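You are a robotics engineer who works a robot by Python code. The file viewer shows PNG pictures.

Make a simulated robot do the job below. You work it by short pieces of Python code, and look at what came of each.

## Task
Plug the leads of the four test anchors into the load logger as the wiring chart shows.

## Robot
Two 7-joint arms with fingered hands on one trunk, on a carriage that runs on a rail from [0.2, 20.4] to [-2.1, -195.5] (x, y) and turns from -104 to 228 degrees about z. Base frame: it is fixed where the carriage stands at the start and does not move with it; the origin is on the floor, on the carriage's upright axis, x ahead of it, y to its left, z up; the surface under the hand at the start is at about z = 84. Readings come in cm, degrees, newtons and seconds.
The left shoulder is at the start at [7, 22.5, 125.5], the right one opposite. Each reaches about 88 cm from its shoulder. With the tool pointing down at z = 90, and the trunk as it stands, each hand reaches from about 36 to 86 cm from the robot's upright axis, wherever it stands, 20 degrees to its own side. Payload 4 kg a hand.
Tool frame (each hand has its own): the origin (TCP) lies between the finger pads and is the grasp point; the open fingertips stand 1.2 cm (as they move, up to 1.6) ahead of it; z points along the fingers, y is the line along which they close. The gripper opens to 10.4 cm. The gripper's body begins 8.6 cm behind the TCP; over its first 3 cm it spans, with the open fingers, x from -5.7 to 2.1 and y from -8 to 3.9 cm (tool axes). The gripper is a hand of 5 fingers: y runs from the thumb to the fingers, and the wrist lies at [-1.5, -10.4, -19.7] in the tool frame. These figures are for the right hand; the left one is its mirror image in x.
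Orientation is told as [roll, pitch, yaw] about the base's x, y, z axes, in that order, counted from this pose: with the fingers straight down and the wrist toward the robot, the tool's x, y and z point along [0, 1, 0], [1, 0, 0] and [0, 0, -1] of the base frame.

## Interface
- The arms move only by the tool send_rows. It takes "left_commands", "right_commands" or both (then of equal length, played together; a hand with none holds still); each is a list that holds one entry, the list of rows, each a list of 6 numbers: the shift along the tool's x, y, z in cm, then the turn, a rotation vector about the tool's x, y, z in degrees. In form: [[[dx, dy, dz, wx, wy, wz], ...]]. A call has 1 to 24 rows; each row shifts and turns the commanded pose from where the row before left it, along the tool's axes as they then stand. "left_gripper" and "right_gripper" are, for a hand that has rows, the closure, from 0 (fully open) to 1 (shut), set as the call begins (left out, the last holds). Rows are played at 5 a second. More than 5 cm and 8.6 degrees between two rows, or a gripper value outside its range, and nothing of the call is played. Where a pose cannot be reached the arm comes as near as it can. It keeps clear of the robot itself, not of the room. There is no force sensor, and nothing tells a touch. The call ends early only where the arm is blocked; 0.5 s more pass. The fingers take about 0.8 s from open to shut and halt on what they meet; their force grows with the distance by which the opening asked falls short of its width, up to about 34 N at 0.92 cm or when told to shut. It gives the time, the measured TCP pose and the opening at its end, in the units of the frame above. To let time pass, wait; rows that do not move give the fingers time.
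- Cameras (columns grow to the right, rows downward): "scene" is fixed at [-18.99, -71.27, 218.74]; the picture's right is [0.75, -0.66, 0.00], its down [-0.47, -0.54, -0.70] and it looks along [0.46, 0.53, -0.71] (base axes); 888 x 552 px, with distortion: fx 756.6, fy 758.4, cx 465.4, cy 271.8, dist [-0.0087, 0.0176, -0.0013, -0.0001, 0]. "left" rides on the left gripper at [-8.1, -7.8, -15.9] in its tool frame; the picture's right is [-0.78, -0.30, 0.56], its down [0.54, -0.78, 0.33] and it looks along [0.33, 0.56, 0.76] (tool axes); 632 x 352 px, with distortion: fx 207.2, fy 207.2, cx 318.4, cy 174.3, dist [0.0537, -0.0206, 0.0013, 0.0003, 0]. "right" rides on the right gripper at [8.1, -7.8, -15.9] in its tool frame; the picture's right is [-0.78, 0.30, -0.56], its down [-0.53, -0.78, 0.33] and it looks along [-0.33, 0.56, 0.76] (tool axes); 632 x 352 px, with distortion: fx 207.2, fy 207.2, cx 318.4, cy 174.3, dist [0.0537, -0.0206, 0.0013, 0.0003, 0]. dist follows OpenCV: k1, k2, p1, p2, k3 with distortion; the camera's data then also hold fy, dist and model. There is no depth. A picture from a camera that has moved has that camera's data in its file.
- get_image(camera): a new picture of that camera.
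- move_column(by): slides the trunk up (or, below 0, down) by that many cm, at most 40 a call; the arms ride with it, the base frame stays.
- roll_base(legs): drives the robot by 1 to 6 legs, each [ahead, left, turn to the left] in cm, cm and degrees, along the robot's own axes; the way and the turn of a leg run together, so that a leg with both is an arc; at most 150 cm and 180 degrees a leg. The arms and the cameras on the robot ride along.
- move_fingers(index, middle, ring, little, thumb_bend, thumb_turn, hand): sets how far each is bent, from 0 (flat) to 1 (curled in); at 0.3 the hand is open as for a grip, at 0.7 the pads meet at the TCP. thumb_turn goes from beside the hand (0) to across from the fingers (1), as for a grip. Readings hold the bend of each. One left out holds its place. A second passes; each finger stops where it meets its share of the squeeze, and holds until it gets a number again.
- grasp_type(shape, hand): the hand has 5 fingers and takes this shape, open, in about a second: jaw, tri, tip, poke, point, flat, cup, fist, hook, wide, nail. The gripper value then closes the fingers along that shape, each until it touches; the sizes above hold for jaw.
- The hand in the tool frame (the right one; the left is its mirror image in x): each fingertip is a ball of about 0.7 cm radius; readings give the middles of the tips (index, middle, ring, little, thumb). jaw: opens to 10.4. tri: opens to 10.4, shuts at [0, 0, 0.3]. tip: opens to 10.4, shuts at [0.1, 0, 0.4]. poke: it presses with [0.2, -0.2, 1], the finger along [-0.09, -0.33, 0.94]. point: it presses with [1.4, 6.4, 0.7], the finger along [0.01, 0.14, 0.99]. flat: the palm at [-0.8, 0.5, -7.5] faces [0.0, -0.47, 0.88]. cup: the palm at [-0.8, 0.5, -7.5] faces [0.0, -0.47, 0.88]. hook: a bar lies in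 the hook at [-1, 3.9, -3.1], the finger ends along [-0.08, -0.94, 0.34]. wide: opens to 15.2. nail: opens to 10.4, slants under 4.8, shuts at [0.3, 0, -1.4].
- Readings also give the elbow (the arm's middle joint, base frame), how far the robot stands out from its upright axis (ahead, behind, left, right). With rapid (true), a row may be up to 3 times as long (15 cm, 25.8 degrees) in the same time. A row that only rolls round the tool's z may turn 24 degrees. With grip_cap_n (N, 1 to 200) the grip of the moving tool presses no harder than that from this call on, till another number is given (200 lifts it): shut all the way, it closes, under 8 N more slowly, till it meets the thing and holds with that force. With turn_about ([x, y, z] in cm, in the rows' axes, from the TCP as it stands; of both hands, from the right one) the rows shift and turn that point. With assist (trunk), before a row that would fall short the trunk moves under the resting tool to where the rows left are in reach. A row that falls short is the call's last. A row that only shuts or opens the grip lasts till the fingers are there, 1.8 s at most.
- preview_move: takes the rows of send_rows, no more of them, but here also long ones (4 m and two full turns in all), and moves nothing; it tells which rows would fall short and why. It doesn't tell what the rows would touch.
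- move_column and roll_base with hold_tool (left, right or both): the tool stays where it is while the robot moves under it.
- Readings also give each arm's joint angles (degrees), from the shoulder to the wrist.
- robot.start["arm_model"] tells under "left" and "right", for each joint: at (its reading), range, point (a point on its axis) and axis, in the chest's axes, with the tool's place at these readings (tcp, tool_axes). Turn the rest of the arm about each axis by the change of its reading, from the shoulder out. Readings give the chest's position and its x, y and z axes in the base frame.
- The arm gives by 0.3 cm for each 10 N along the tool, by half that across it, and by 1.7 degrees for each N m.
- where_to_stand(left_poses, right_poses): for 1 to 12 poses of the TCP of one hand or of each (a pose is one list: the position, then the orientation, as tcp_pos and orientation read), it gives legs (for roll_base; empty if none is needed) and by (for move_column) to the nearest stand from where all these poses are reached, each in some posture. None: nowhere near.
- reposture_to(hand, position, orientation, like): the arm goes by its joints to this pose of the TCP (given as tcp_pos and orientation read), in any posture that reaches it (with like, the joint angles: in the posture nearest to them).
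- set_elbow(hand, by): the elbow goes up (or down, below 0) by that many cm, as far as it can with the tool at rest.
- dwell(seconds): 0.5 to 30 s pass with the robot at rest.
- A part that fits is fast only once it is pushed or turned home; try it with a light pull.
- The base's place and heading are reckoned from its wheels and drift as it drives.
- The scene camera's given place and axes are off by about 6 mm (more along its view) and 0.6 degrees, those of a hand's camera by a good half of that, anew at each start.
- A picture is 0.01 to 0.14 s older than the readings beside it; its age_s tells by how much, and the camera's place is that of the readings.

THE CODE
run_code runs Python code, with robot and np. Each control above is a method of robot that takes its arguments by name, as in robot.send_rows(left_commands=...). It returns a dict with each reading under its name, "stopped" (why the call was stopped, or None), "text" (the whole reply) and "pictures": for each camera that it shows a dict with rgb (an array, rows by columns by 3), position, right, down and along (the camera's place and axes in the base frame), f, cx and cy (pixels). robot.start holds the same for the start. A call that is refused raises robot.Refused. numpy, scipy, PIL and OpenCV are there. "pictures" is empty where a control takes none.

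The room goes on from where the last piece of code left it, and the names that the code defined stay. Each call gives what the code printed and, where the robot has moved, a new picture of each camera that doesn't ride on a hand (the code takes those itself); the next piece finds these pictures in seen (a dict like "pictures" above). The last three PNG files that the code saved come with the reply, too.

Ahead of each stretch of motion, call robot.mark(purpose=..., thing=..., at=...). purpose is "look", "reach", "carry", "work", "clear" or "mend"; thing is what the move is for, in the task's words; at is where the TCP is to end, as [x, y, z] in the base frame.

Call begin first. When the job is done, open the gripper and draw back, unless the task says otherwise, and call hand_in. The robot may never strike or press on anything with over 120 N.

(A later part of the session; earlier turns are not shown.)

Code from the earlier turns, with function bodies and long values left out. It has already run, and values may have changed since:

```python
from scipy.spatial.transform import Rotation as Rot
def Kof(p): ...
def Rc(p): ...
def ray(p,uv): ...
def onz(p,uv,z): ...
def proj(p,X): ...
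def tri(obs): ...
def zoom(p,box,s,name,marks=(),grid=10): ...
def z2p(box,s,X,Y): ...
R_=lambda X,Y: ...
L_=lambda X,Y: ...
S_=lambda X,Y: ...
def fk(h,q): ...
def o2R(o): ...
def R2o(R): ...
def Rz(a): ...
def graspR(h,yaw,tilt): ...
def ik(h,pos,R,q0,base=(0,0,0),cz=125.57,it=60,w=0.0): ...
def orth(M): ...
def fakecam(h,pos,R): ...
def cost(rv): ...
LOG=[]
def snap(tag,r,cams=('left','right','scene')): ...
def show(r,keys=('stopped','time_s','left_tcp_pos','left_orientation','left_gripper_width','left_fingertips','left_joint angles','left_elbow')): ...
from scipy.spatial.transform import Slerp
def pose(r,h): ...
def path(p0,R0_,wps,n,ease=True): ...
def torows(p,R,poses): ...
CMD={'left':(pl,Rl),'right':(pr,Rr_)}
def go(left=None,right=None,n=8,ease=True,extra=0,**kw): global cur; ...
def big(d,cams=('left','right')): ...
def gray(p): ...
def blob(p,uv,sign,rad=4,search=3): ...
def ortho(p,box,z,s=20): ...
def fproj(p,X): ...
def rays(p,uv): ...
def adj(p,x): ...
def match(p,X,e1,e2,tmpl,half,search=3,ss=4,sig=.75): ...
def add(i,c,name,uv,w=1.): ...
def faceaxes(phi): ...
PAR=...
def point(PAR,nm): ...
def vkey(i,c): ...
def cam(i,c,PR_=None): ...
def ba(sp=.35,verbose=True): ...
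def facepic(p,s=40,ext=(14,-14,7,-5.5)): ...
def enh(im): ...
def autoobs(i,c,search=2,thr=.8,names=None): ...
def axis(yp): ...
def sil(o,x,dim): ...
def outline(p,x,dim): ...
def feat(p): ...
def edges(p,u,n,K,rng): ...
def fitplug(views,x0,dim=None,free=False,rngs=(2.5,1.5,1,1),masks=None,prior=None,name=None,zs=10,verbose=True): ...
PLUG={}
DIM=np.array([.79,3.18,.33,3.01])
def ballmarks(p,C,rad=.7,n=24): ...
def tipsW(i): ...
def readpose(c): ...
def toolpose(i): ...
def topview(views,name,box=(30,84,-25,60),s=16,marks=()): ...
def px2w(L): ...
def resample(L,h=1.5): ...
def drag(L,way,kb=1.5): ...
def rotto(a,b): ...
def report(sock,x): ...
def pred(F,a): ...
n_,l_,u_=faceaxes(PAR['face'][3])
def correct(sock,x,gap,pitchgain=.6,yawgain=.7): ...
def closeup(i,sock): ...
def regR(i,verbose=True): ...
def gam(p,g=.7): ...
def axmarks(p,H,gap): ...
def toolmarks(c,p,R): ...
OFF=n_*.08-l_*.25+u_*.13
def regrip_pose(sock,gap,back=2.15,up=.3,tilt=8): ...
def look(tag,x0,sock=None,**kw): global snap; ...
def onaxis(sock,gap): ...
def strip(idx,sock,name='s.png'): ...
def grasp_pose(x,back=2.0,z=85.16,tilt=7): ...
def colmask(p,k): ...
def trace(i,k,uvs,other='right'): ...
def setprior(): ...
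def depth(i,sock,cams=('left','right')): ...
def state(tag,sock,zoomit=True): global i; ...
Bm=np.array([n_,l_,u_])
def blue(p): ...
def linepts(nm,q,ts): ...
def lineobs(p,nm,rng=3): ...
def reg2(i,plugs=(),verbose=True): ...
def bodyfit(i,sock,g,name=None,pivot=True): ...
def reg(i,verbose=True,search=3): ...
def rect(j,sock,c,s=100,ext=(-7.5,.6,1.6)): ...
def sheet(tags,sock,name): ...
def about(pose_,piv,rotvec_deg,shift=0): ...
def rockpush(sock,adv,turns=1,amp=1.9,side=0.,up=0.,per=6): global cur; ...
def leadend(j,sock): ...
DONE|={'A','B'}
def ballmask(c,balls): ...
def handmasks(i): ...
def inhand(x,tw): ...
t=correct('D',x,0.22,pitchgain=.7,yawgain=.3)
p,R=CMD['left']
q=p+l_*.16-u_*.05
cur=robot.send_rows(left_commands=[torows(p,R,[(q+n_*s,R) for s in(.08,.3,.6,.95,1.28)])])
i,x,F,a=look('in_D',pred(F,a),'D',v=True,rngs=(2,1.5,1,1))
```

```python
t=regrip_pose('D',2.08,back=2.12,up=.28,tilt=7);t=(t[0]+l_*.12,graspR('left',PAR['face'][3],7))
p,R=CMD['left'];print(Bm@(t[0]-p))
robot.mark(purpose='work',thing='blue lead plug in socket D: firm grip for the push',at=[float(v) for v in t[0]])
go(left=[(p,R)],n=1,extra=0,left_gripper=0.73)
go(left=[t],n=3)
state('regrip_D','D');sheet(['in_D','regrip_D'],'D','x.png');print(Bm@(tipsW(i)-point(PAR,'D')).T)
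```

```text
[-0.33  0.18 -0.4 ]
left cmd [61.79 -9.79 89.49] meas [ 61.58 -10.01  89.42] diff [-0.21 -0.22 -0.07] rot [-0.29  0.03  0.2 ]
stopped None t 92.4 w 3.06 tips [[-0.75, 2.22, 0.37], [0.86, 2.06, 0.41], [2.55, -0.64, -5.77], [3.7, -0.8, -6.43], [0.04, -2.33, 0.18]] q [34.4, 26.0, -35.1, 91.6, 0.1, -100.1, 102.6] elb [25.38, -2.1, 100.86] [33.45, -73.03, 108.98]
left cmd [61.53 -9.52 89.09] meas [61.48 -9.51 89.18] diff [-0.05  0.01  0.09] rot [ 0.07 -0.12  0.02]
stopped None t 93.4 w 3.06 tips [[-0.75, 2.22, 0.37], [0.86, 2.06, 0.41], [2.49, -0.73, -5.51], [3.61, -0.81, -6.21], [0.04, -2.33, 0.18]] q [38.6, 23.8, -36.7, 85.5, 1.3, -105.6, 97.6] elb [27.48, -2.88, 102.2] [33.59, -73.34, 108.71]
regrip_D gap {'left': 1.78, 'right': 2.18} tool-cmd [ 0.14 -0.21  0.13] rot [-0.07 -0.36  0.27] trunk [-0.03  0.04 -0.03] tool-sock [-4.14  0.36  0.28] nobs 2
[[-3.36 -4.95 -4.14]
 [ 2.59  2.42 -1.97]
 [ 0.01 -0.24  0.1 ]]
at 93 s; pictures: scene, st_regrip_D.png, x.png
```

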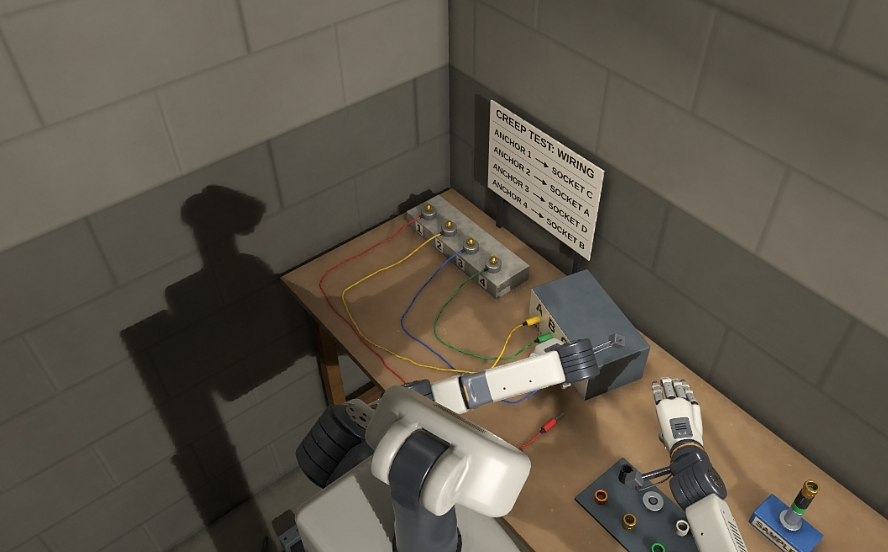

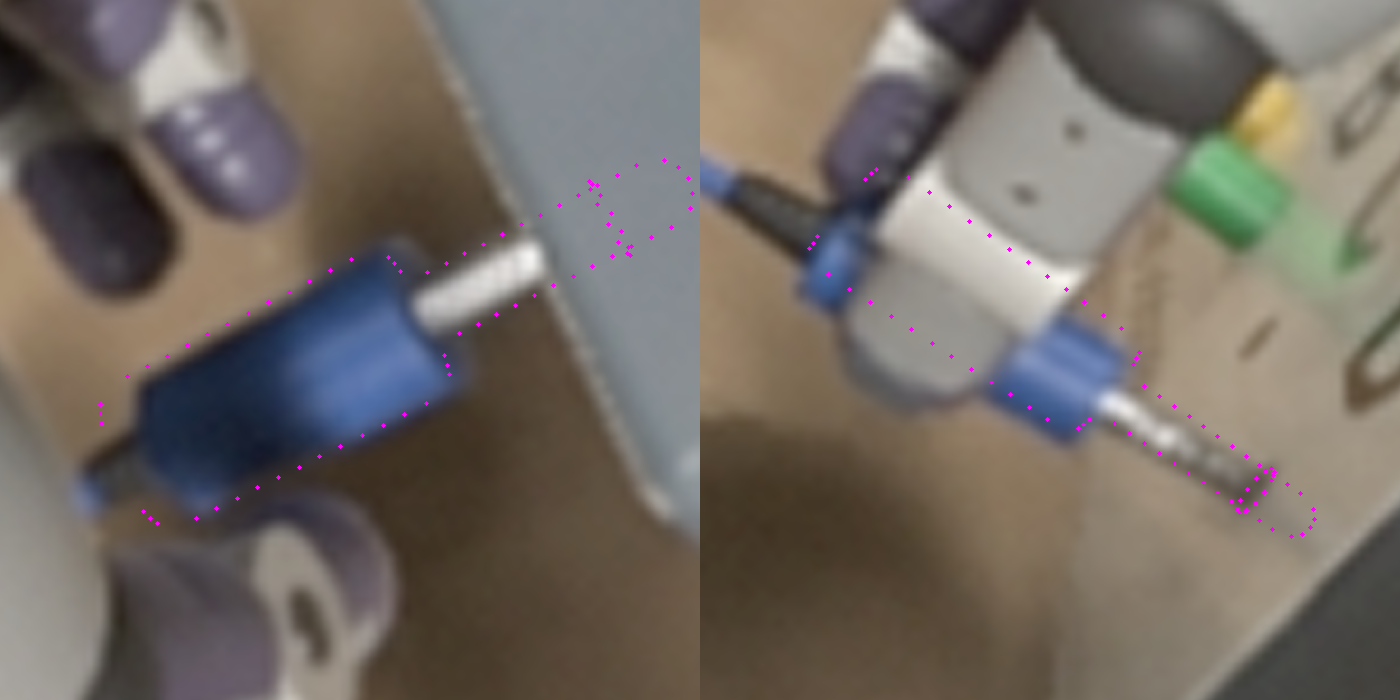

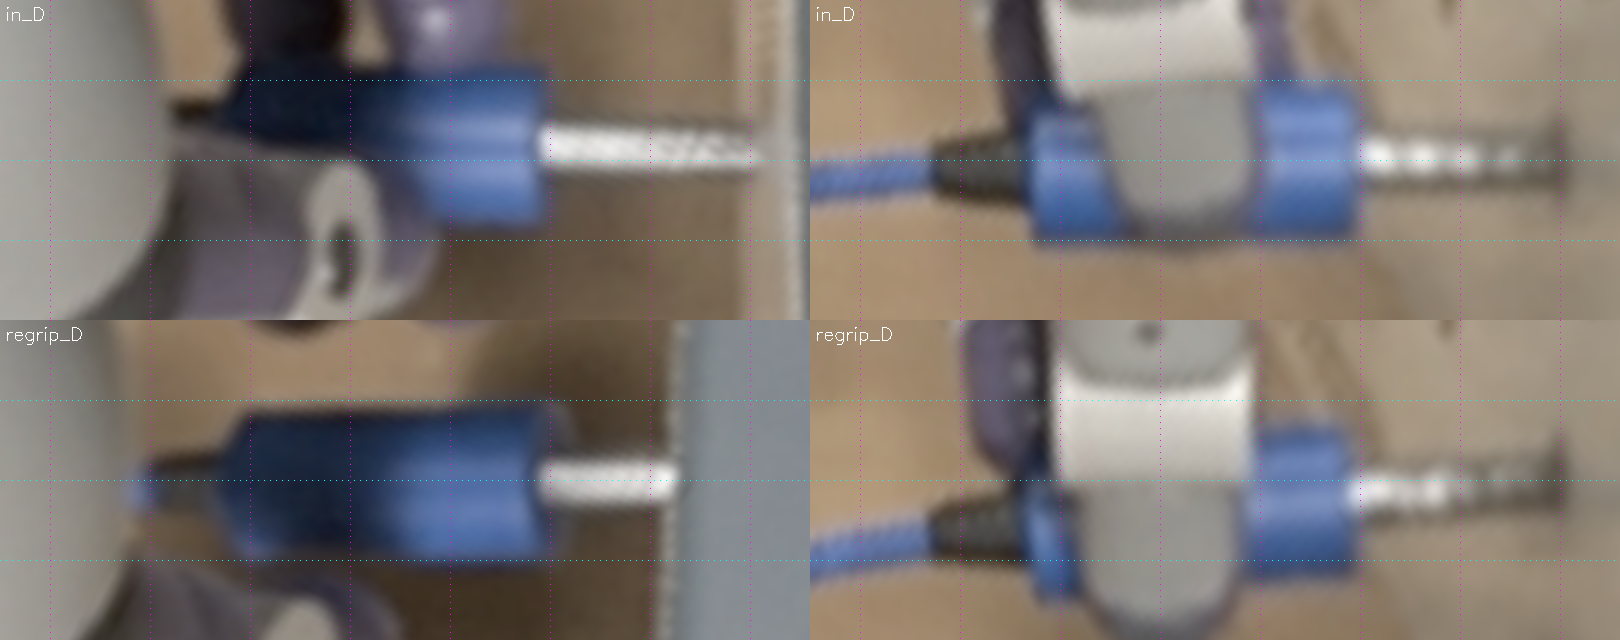

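```python
H=point(PAR,'D');a0=axis([PAR['face'][3],4.5]);x0=np.r_[H-a0*2.09,PAR['face'][3],4.5]
cl,cr=cam(i,'left'),cam(i,'right');hm=handmasks(i)
def mL(u,K):
    X=sil(cl['position'],x0,DIM)[0];return hm[0](u,K)|((X-H)@n_>-.85)
def mR(u,K):
    X=sil(cr['position'],x0,DIM)[0];return hm[1](u,K)|((X-H)@n_>-.2)
x=fitplug([cl,cr],x0,masks=[mL,mR],name='f.png',rngs=(2,1.5,1,1));report('D',x);inhand(x,tipsW(i))
for j in (17,33,41):
    print(LOG[j]['tag'],Bm@(toolpose(j)[0]-point(PAR,'B' if j!=33 else 'A')))
```

```text
plug [ 63.37 -10.69  88.8  -16.15   4.14] sd [0.01 0.01 0.02 0.5  0.56] n 65 med 0.1648610975306094
tip (in,left,up) [ 0.82 -0.05  0.07] front [-2.18 -0.04 -0.14] yaw err -0.14 pitch 4.14
tips along/left/up of plug front [[-1.17, 2.62, 0.24], [-2.77, 2.45, 0.11], [-1.94, -1.93, 0.39]]
regrip_B2 [-3.4   0.31  0.43]
regrip_A2 [-4.17  0.45  0.34]
rock_B [-2.66  0.46  0.29]
at 93 s; pictures: f.png
```

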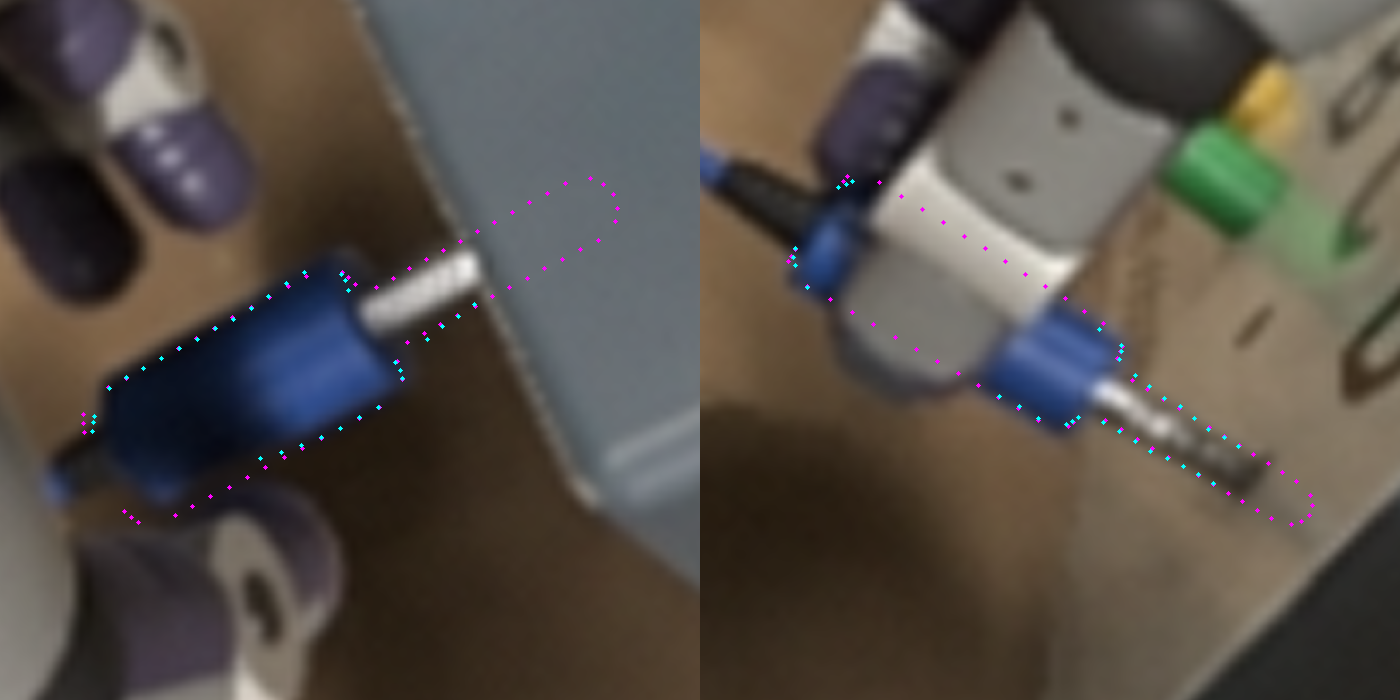

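```python
p,R=CMD['left'];lev=(p-u_*.13-n_*.05,R);low=about(lev,H-OFF,-l_*4.1)
print(Bm@(low[0]-p))
robot.mark(purpose='work',thing='blue lead plug in socket D: firm grip for the push',at=[float(v) for v in lev[0]])
go(left=[low],n=2)
go(left=[low],n=1,extra=2,left_gripper=1.0,grip_cap_n=34)
go(left=[(lev[0]+n_*.1,lev[1])],n=3)
state('regrip_D2','D');sheet(['regrip_D','regrip_D2'],'D','x.png');print(Bm@(tipsW(i)-point(PAR,'D')).T)
```

```text
[-0.05 -0.   -0.43]
left cmd [61.48 -9.51 88.66] meas [61.29 -9.46 88.81] diff [-0.19  0.05  0.15] rot [ 0.   -0.   -0.08]
stopped None t 94.3 w 3.06 tips [[-0.75, 2.22, 0.37], [0.86, 2.06, 0.41], [2.49, -0.73, -5.51], [3.61, -0.81, -6.21], [0.04, -2.33, 0.18]] q [36.3, 25.4, -36.7, 88.4, 1.1, -102.7, 100.9] elb [26.3, -2.29, 101.17] [33.69, -73.46, 109.19]
left cmd [61.48 -9.51 88.66] meas [61.3  -9.49 88.81] diff [-0.18  0.02  0.15] rot [ 0.   -0.   -0.18]
stopped None t 96.0 w 0.8 tips [[-0.9, 1.0, 0.38], [0.75, 0.98, 0.28], [2.58, -0.69, -5.99], [3.58, -0.66, -6.56], [0.01, -1.46, 0.13]] q [36.3, 25.4, -36.7, 88.4, 1.2, -102.7, 100.9] elb [26.3, -2.29, 101.17] [33.69, -73.46, 109.19]
left cmd [61.57 -9.53 88.96] meas [61.29 -9.74 89.05] diff [-0.28 -0.21  0.09] rot [ 0.07 -0.12  0.22]
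stopped None t 97.0 w 0.77 tips [[-0.9, 1.0, 0.38], [0.75, 0.98, 0.28], [2.49, -0.54, -6.5], [3.73, -0.67, -6.9], [0.01, -1.46, 0.13]] q [38.9, 23.9, -37.5, 85.2, 1.7, -105.7, 98.3] elb [27.55, -3.3, 102.13] [33.69, -73.46, 109.19]
regrip_D2 gap {'left': 1.8, 'right': 2.04} tool-cmd [ 0.05 -0.28  0.03] rot [ 0.15 -0.18  0.51] trunk [-0. -0.  0.] tool-sock [-4.18  0.29  0.05] nobs 2
[[-3.25 -4.9  -4.16]
 [ 1.3   1.26 -1.17]
 [-0.21 -0.32 -0.08]]
at 97 s; pictures: scene, st_regrip_D2.png, x.png
```

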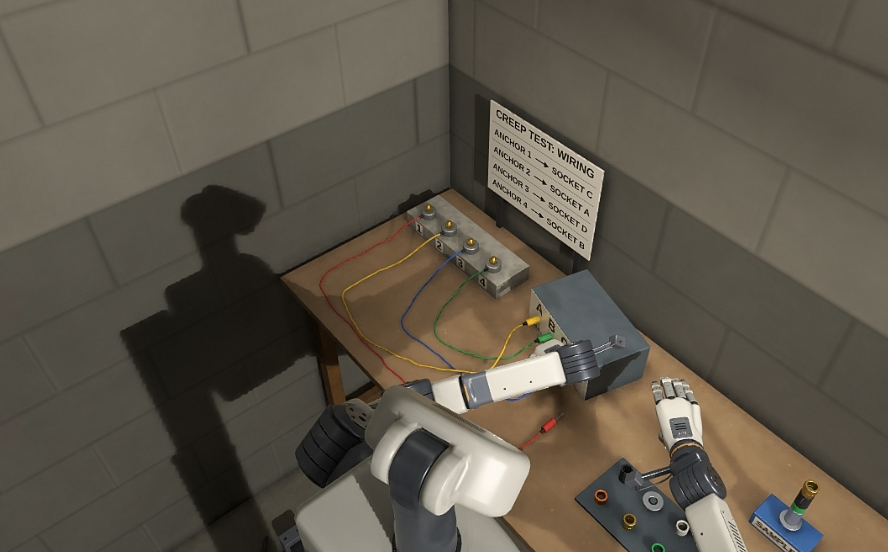

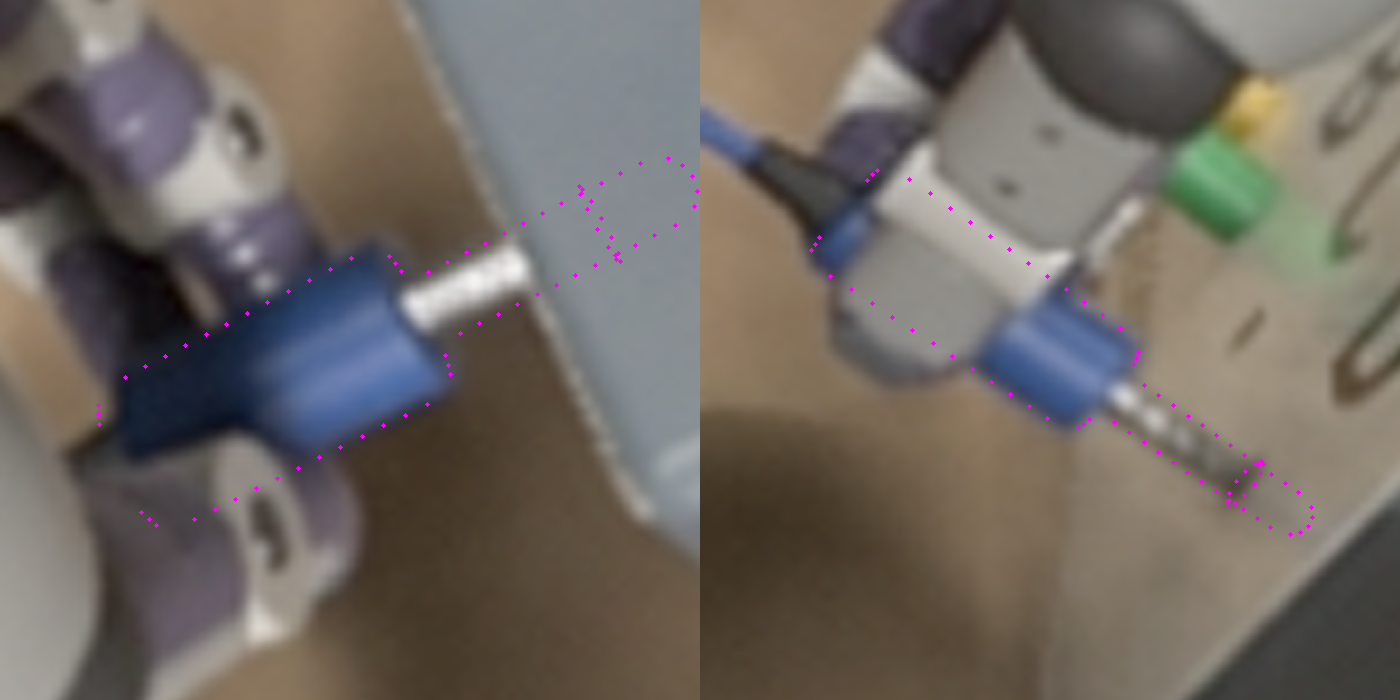

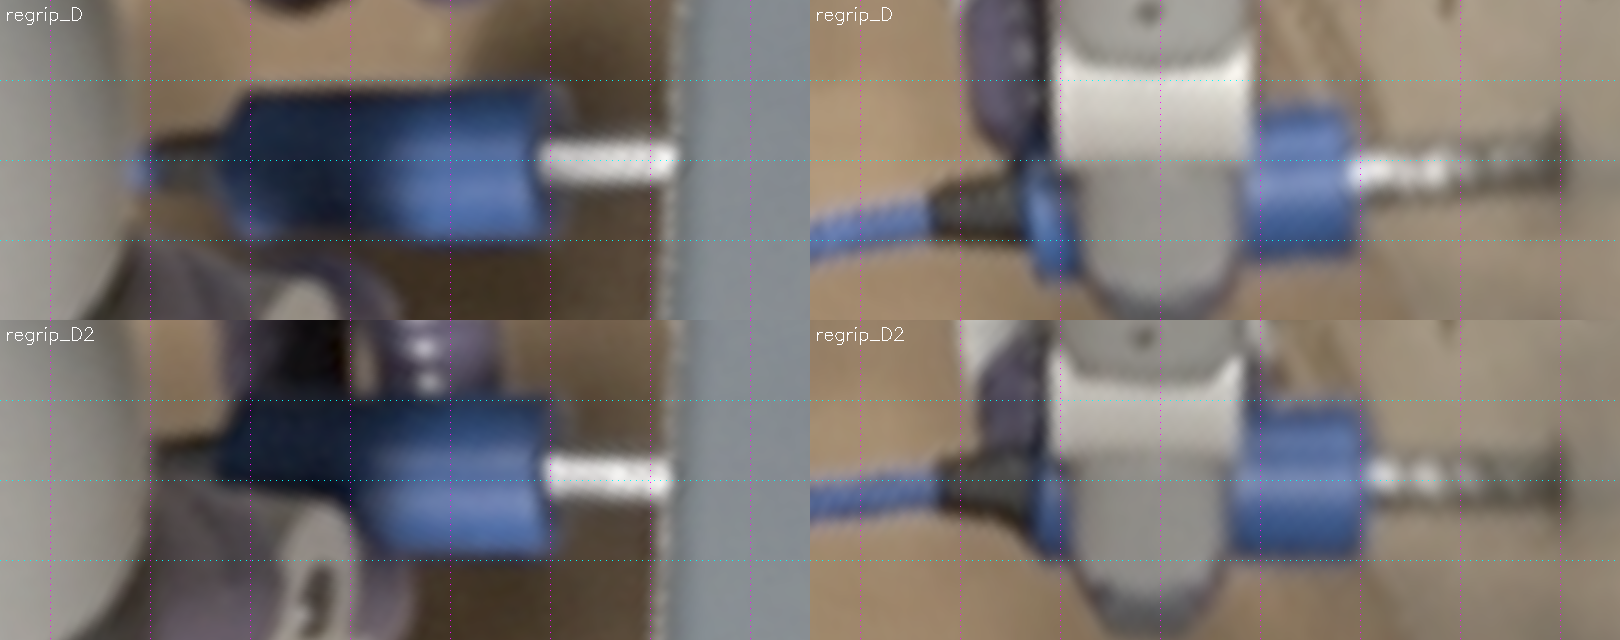

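```python
robot.mark(purpose='work',thing='blue lead plug into socket D',at=[float(v) for v in CMD['left'][0]+n_*1.45-l_*.3])
rockpush('D',1.45,turns=2,side=-.3,up=.06)
state('rock_D','D');sheet(['regrip_D2','rock_D'],'D','x.png');print(Bm@(tipsW(i)-point(PAR,'D')).T,leadend(i,'D'))
```

```text
stopped None t 100.2 w 0.75 [[-0.79, 1.04, 0.37], [0.75, 0.98, 0.28], [2.49, -0.54, -6.5], [3.73, -0.67, -6.9], [0.01, -1.46, 0.13]]
rock_D gap {'left': 1.36, 'right': 1.06} tool-cmd [-0.38 -0.2   0.09] rot [-0.03  0.23  0.35] trunk [-0.15  0.08  0.1 ] tool-sock [-3.16  0.07  0.17] nobs 3
[[-2.34 -3.88 -3.15]
 [ 1.12  1.05 -1.39]
 [-0.1  -0.19  0.04]] -5.08
at 100 s; pictures: scene, st_rock_D.png, x.png
```

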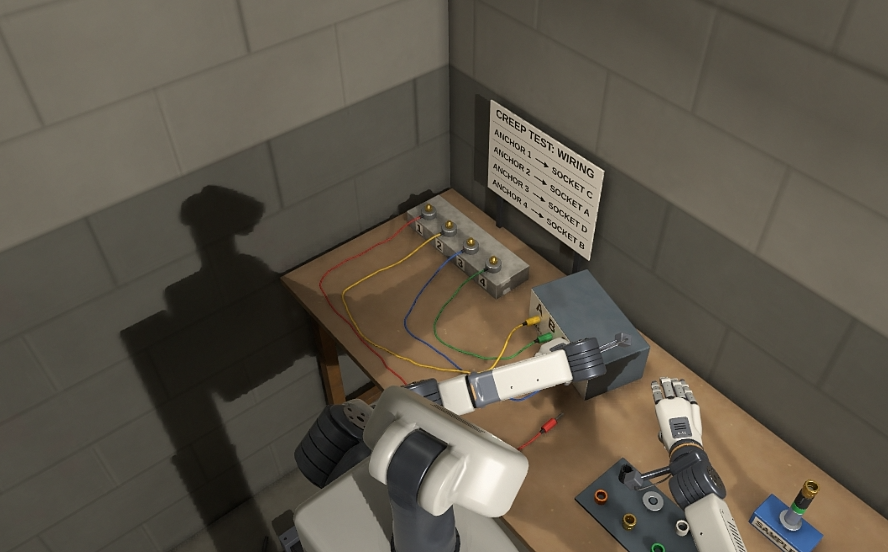

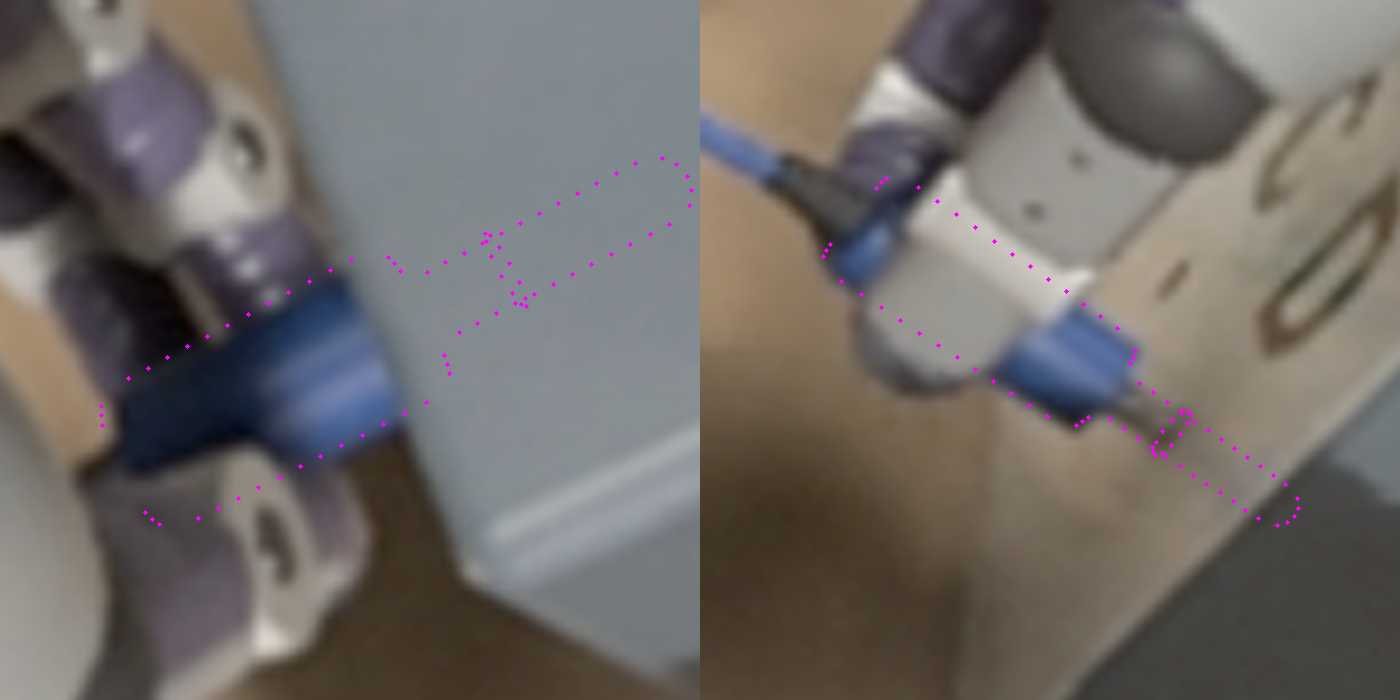

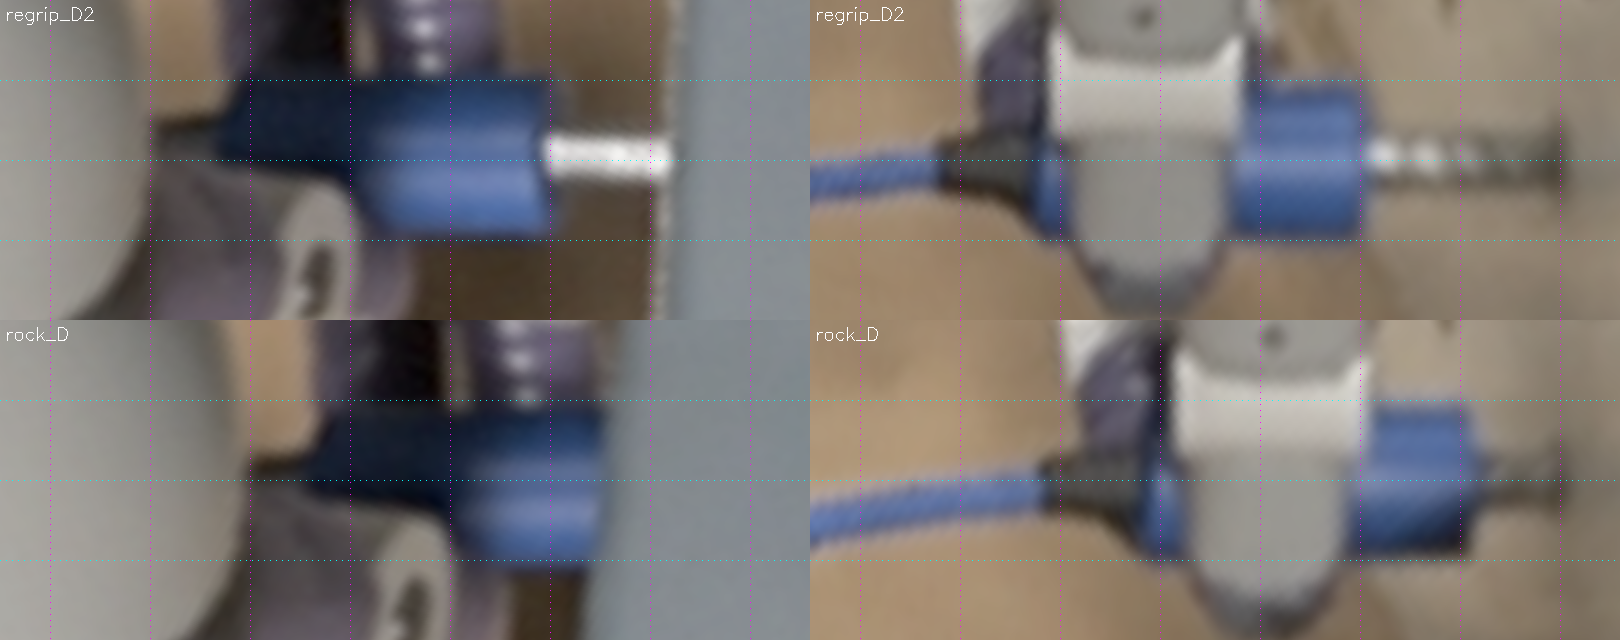

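```python
robot.mark(purpose='work',thing='blue lead plug into socket D',at=[float(v) for v in CMD['left'][0]+n_*1.45])
rockpush('D',1.45,turns=2,side=-.03,up=.0,amp=1.6)
state('press_D','D');sheet(['rock_D','press_D'],'D','x.png');print(Bm@(tipsW(i)-point(PAR,'D')).T,leadend(i,'D'))
```

```text
stopped None t 103.0 w 0.74 [[-0.79, 1.04, 0.37], [0.75, 0.98, 0.28], [2.49, -0.54, -6.5], [3.73, -0.67, -6.9], [0.12, -1.38, 0.21]]
press_D gap {'left': 3.84, 'right': 2.78} tool-cmd [-0.75 -0.06  0.06] rot [-0.2   0.64  0.61] trunk [-0.03  0.07  0.04] tool-sock [-2.08  0.18  0.14] nobs 1
[[-1.27 -2.81 -2.16]
 [ 1.23  1.15 -1.2 ]
 [-0.14 -0.22 -0.07]] -3.96
at 103 s; pictures: scene, st_press_D.png, x.png
```

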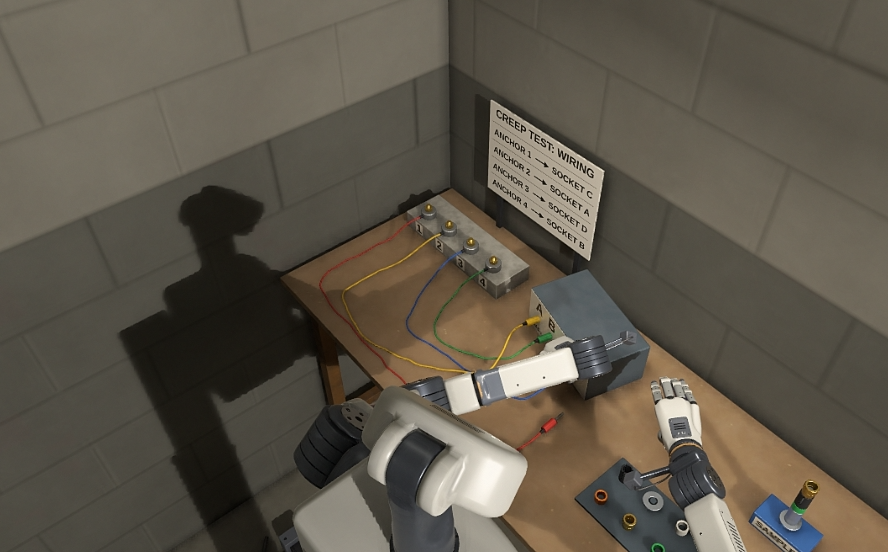

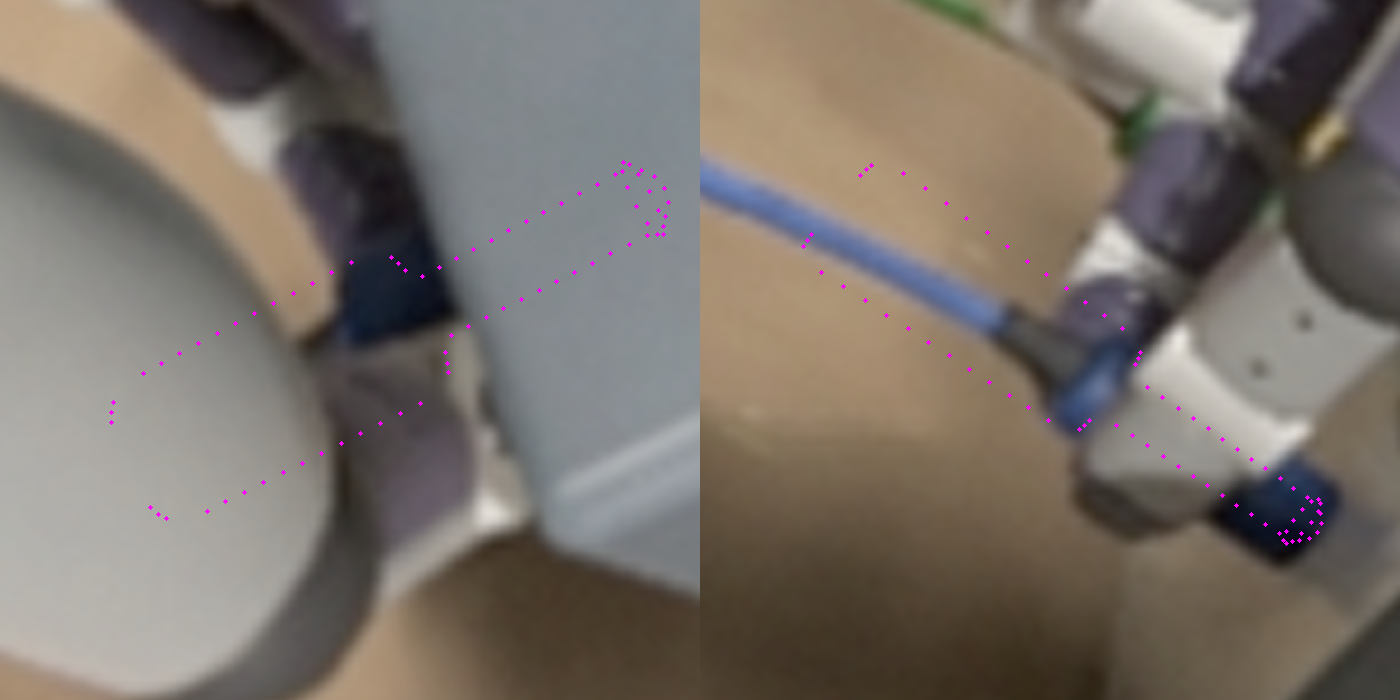

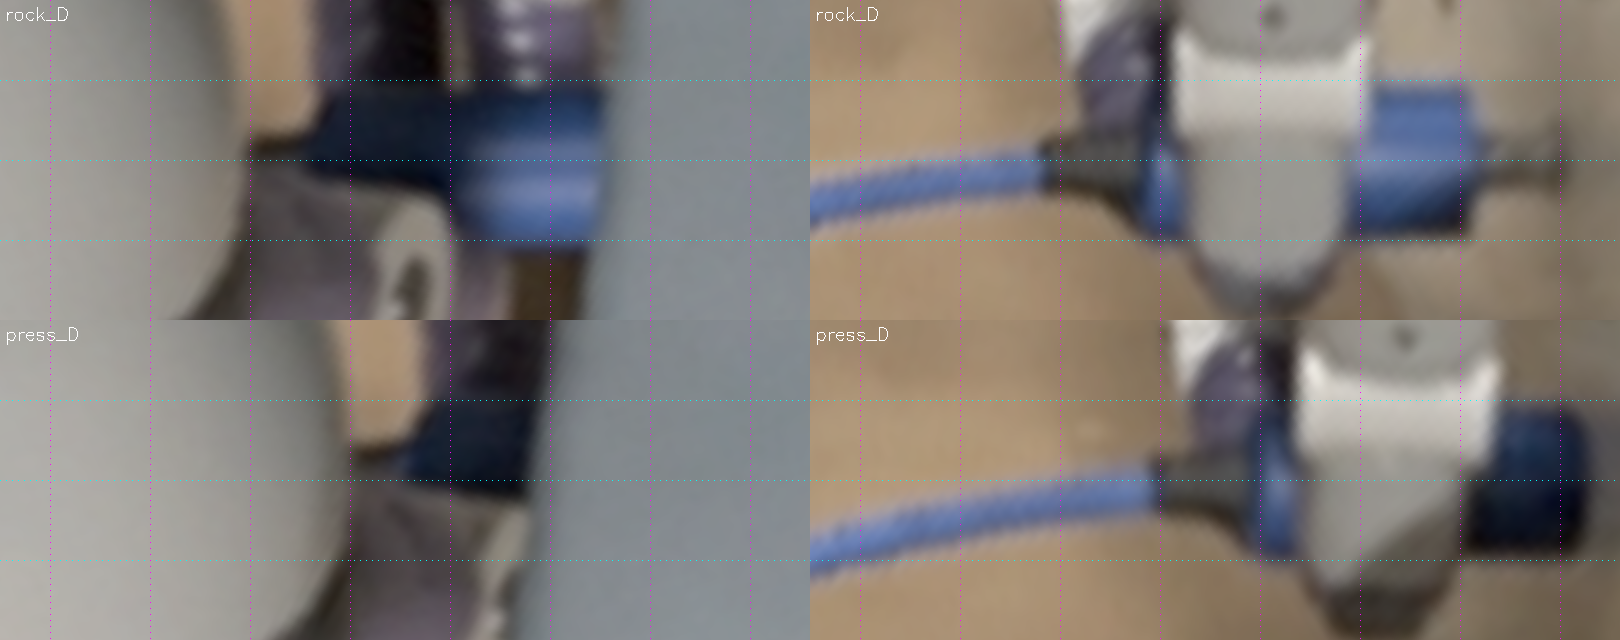

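```python
p,R=CMD['left'];pn=p-n_*0.85+l_*0.27
robot.mark(purpose='work',thing='blue lead plug: light pull check in socket D',at=[float(v) for v in pn-n_*.33])
go(left=[(pn-n_*.33,R)],n=3)
state('pull_D','D');sheet(['press_D','pull_D'],'D','x.png');print(leadend(i,'D'))
big(LOG[i],('left',))
xr=fitplug([cam(i,'left'),cam(i,'right')],PLUG['r'],name='f.png')
```

```text
left cmd [ 63.21 -10.07  89.02] meas [ 63.15 -10.38  88.98] diff [-0.06 -0.31 -0.04] rot [-0.19  0.06 -0.08]
stopped None t 103.9 w 0.7 tips [[-0.93, 1.1, 0.46], [0.75, 0.98, 0.28], [2.49, -0.54, -6.5], [3.73, -0.67, -6.9], [-0.08, -1.47, 0.2]] q [41.4, 22.0, -37.9, 80.8, 1.6, -104.0, 97.8] elb [28.82, -4.22, 102.4] [33.69, -73.46, 109.19]
pull_D gap {'left': 1.72, 'right': 2.92} tool-cmd [ 0.25 -0.36  0.1 ] rot [-0.15 -0.05 -0.07] trunk [ 0.04  0.01 -0.05] tool-sock [-2.26  0.15  0.18] nobs 1
-4.06
plug [ 55.19 -15.2   84.66   2.12   0.6 ] sd [0.01 0.01 0.01 0.19 0.22] n 130 med 0.15884348609757087
at 104 s; pictures: scene, x.png, l.png, f.png
```

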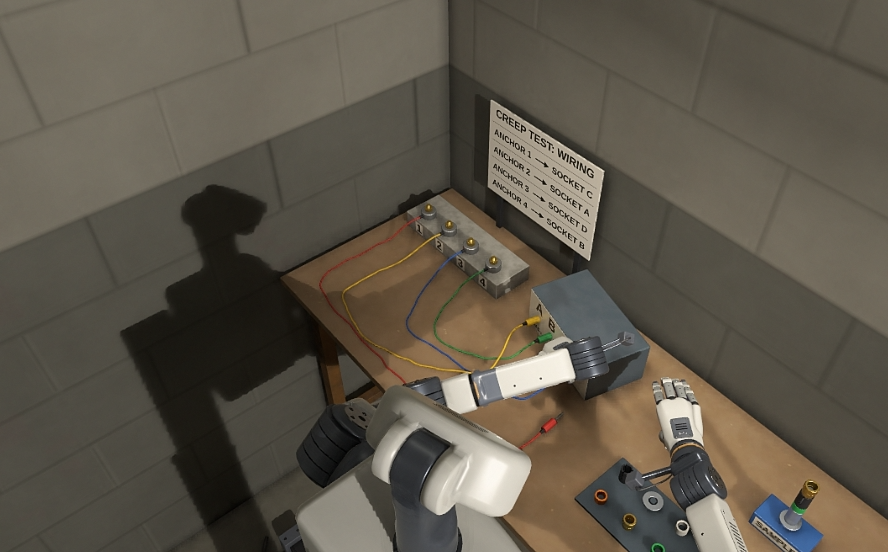

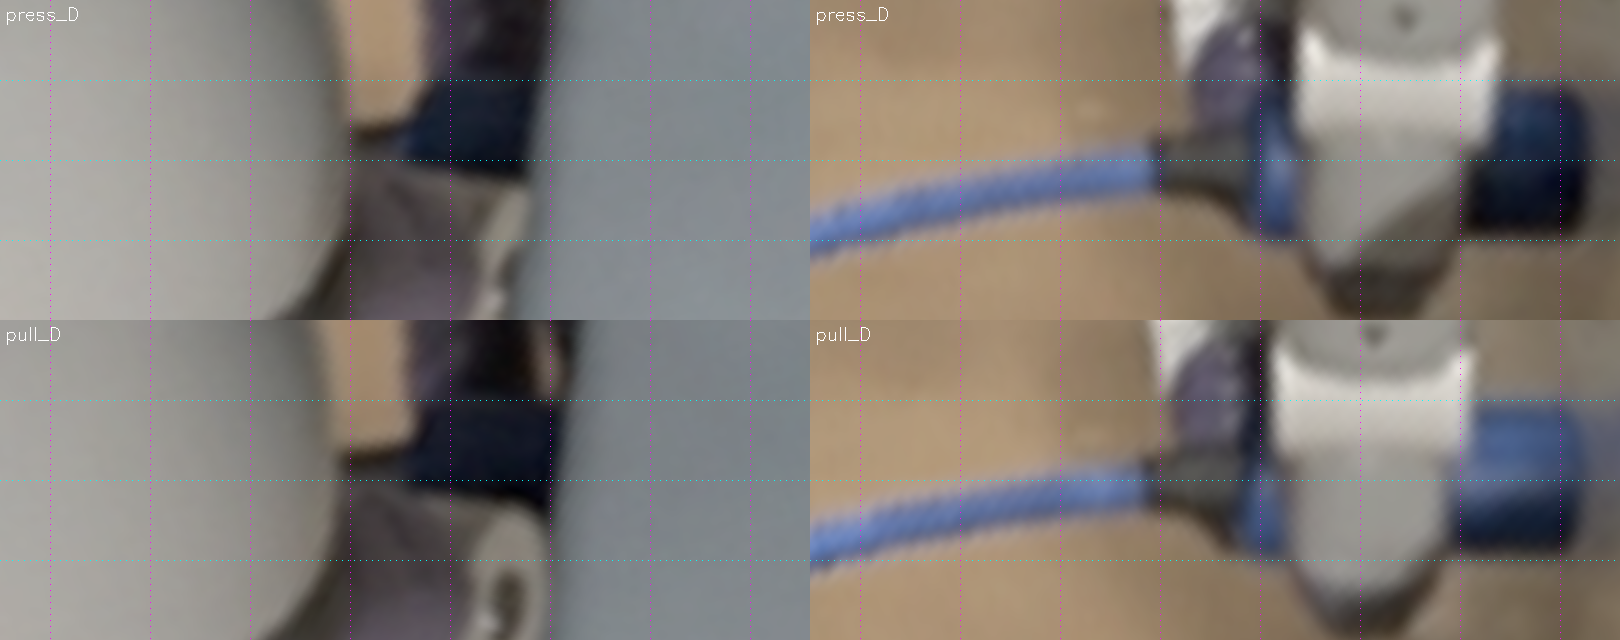

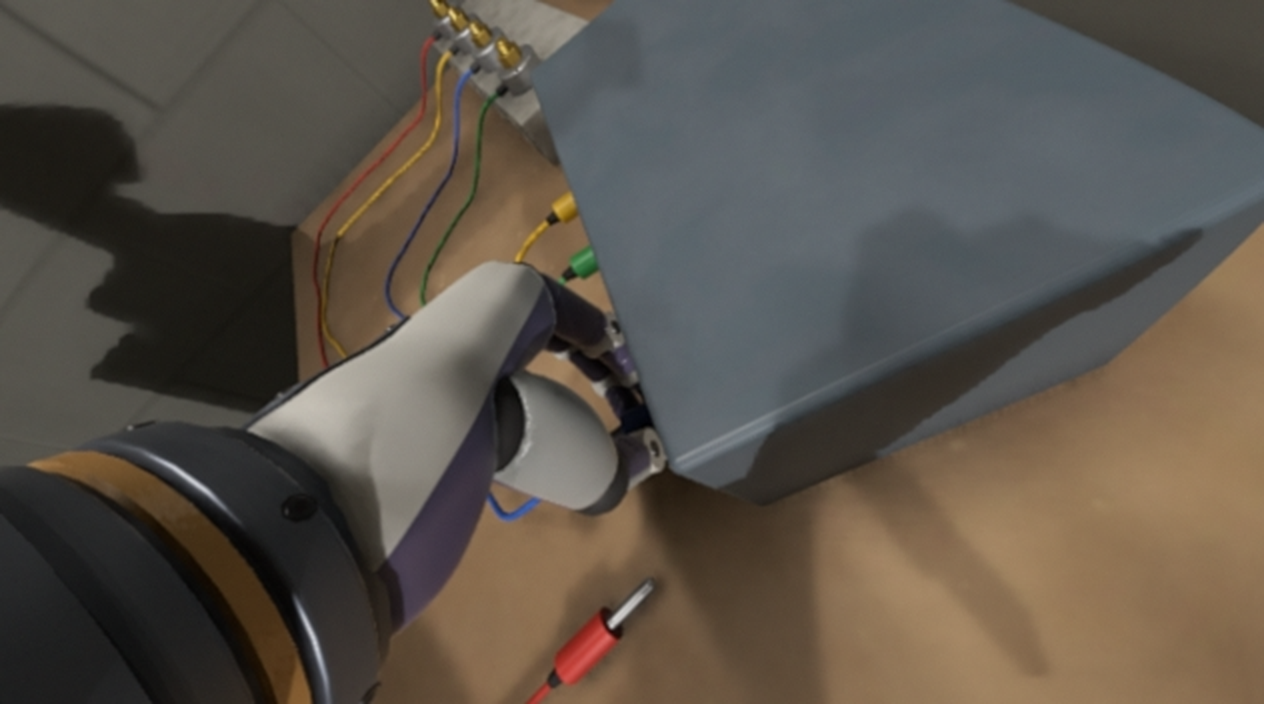

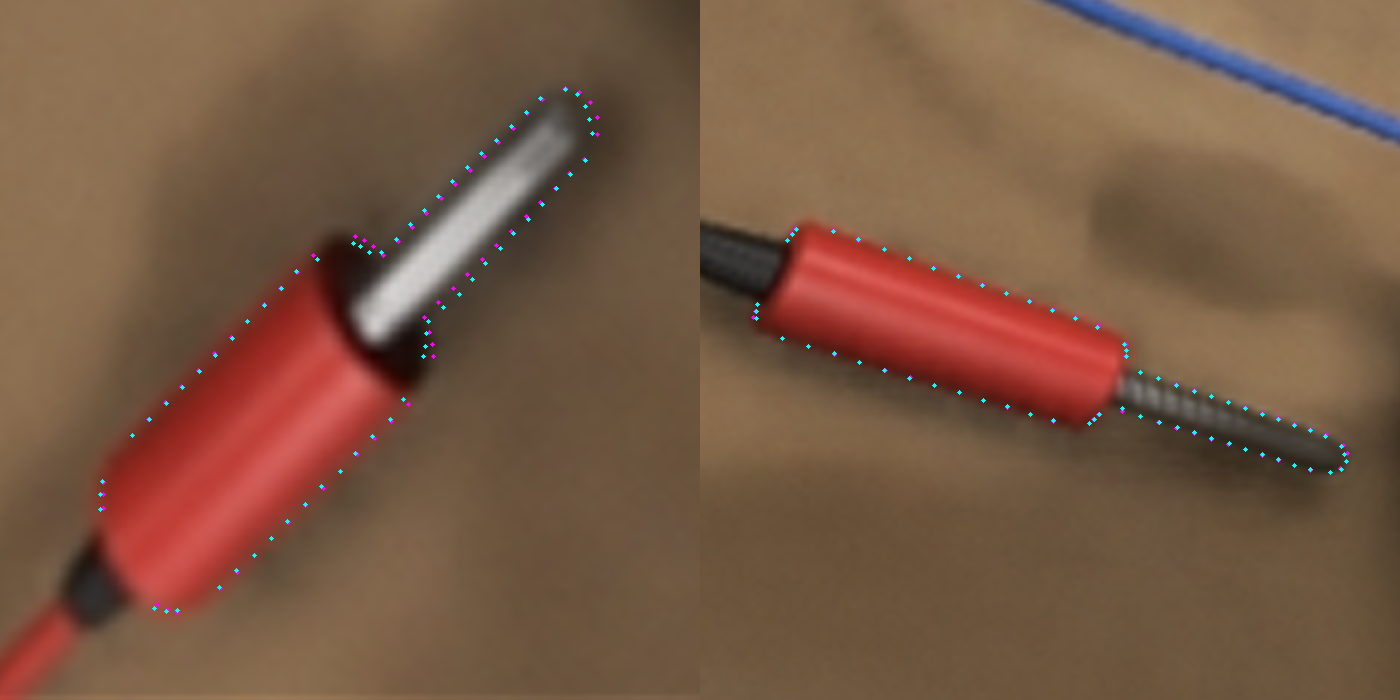

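```python
DONE.add('D');PLUG['r']=np.array([55.19,-15.22,84.68,2.4,0])
p,R=CMD['left'];ar=axis([2.4,0]);lr=np.array([-ar[1],ar[0],0])
for tilt in (7,10,13):
    gp,gR=grasp_pose(PLUG['r'],back=2.0,z=85.2,tilt=tilt)
    W=[(p+u_*2.5-n_*.4,R),(np.r_[58.3,-12.8,91.6],Slerp([0,1],Rot.from_matrix([R,gR]))(.5).as_matrix()),(gp+u_*3.8+ar*.3,gR),(gp,gR)]
    r=robot.preview_move(left_commands=[torows(p,R,path(p,R,W,13))]);print(tilt,gp,r['text'])
print(robot.start['arm_model']['left'])
```

```text
7 [ 53.17 -14.79  85.07] every row is in reach
left fingertips at the last pose, as now bent (base frame): [[53.9, -14.0, 84.9], [52.2, -14.0, 84.8], [49.8, -15.6, 91.3], [48.5, -15.7, 91.7], [53.2, -16.4, 85.0]]
10 [ 53.17 -14.79  85.07] every row is in reach
left fingertips at the last pose, as now bent (base frame): [[53.9, -14.0, 84.9], [52.3, -14.0, 84.7], [49.4, -15.6, 91.1], [48.2, -15.7, 91.4], [53.2, -16.4, 85.0]]
13 [ 53.17 -14.79  85.07] every row is in reach
left fingertips at the last pose, as now bent (base frame): [[54.0, -14.0, 85.0], [52.3, -14.0, 84.7], [49.1, -15.6, 90.9], [47.9, -15.7, 91.1], [53.2, -16.4, 85.0]]
{'at': [-7.17, 68.75, 40.11, 120.62, 74.01, -92.54, 15.87], 'range': [[-66.0, 170.0], [-23.0, 147.0], [-147.0, 147.0], [2.0, 144.0], [-164.0, 164.0], [-115.0, 115.0], [-172.0, 172.0]], 'point': [[7.0, 15.5, 0.0], [7.0, 22.5, 0.0], [6.54, 32.01, -3.67], [7.13, 54.65, -11.23], [15.48, 53.69, -5.05], [31.59, 47.74, 8.3], [34.91, 47.74, 3.91]], 'axis': [[0.0, -1.0, 0.0], [0.9922, 0.0, -0.1248], [0.0452, -0.932, 0.3596], [0.5503, -0.2772, -0.7876], [-0.7405, 0.2737, -0.6137], [-0.2191, -0.9617, -0.1645], [-0.6019, 0.0006, 0.7986]], 'slides': [False, False, False, False, False, False, False], 'tcp': [42.04, 46.23, -11.42], 'tool_axes': [[0.0009, 1.0, -0.0001], [1.0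, -0.0009, 0.0001], [0.0001, -0.0001, -1.0]]}
at 104 s; pictures: scene
```

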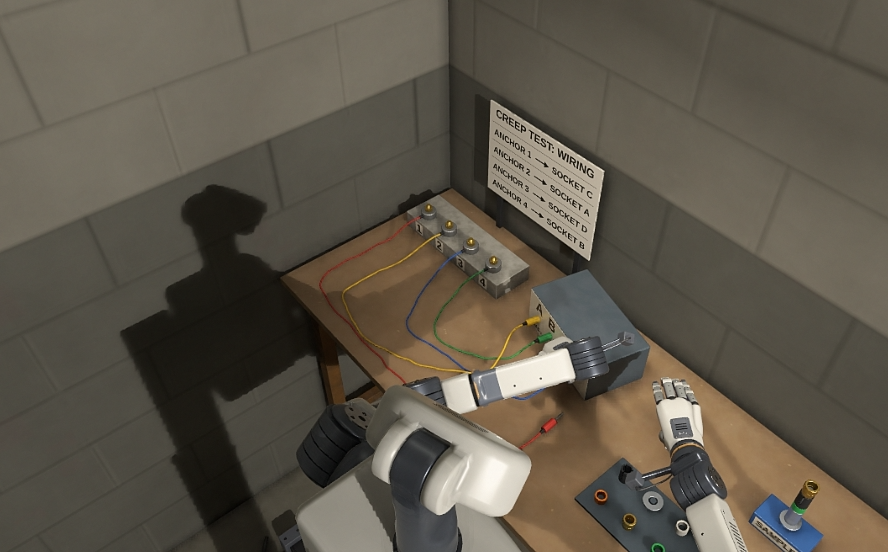

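```python
p,R=CMD['left']
gp,gR=grasp_pose(PLUG['r'],back=2.0,z=85.2,tilt=7.5);gp=gp-lr*.08
Rm=graspR('left',-7,11)
robot.mark(purpose='clear',thing='blue lead plug in socket D',at=[float(v) for v in p+u_*2.6-n_*.4])
go(left=[(p+n_*.2,R)],n=1,extra=1,left_gripper=0.72)
robot.mark(purpose='reach',thing='red lead plug (anchor 1)',at=[float(v) for v in gp])
W=[(p+u_*2.6-n_*.3,R),(np.r_[58.3,-12.8,91.6],Rm),(gp+u_*3.6+ar*.3,graspR('left',1,9)),(gp,gR)]
go(left=W,n=14)
i=len(LOG);d=snap('at_red',cur);regR(i);reg(i)
tw=tipsW(i);p_,R_t=toolpose(i);print(tw,p_-CMD['left'][0])
x=fitplug([cam(i,'left'),cam(i,'right')],PLUG['r'],masks=handmasks(i),name='f.png',rngs=(2.5,1.5,1,1));inhand(x,tw)
big(d)
```

```text
left cmd [ 63.4  -10.12  89.02] meas [ 63.15 -10.36  88.99] diff [-0.25 -0.24 -0.03] rot [-0.16  0.15 -0.08]
stopped None t 104.8 w 3.09 tips [[-0.9, 2.14, 0.39], [0.74, 2.03, 0.28], [2.47, -0.7, -6.33], [3.65, -0.61, -6.8], [-0.01, -2.39, 0.24]] q [41.6, 21.8, -38.0, 80.3, 1.5, -103.9, 97.6] elb [28.86, -4.34, 102.75] [33.47, -73.27, 108.96]
left cmd [ 53.18 -14.87  85.07] meas [ 53.05 -15.03  85.43] diff [-0.13 -0.16  0.36] rot [ 0.  -0.1 -0. ]
stopped None t 108.0 w 2.96 tips [[-0.83, 2.1, 0.34], [0.86, 2.18, 0.42], [2.53, -0.72, -5.61], [3.56, -0.85, -6.14], [0.02, -2.28, 0.29]] q [20.0, -2.3, -14.6, 92.4, -37.7, -111.6, 93.4] elb [20.06, -17.71, 94.24] [33.76, -73.63, 108.99]
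right cam moved [-0.11  0.05  0.03] [-0.07 -0.05 -0.13] {'C': 0.17, 'LC': 0.11, 'LD': 0.1, 's2': 0.38, 's3': 0.39, 's4': 0.5, 's5': 0.15, 's6': 0.07}
reg [ 0.03  0.12 -0.05 -0.12  0.31  0.06] {'C': 0.14, 'LD': 0.05, 's2': 0.14, 's3': 0.07, 's4': 0.21}
[[ 54.03 -13.21  85.16]
 [ 52.36 -13.16  84.85]
 [ 53.26 -17.61  85.1 ]] [ 0.02 -0.46  0.32]
plug [ 55.14 -15.35  84.78   3.75  -1.07] sd [0.01 0.01 0.02 0.35 0.45] n 98 med 0.24302559820037484
tips along/left/up of plug front [[-0.97, 2.21, 0.36], [-2.63, 2.37, 0.02], [-2.03, -2.13, 0.28]]
at 108 s; pictures: scene, f.png, l.png, r.png
```

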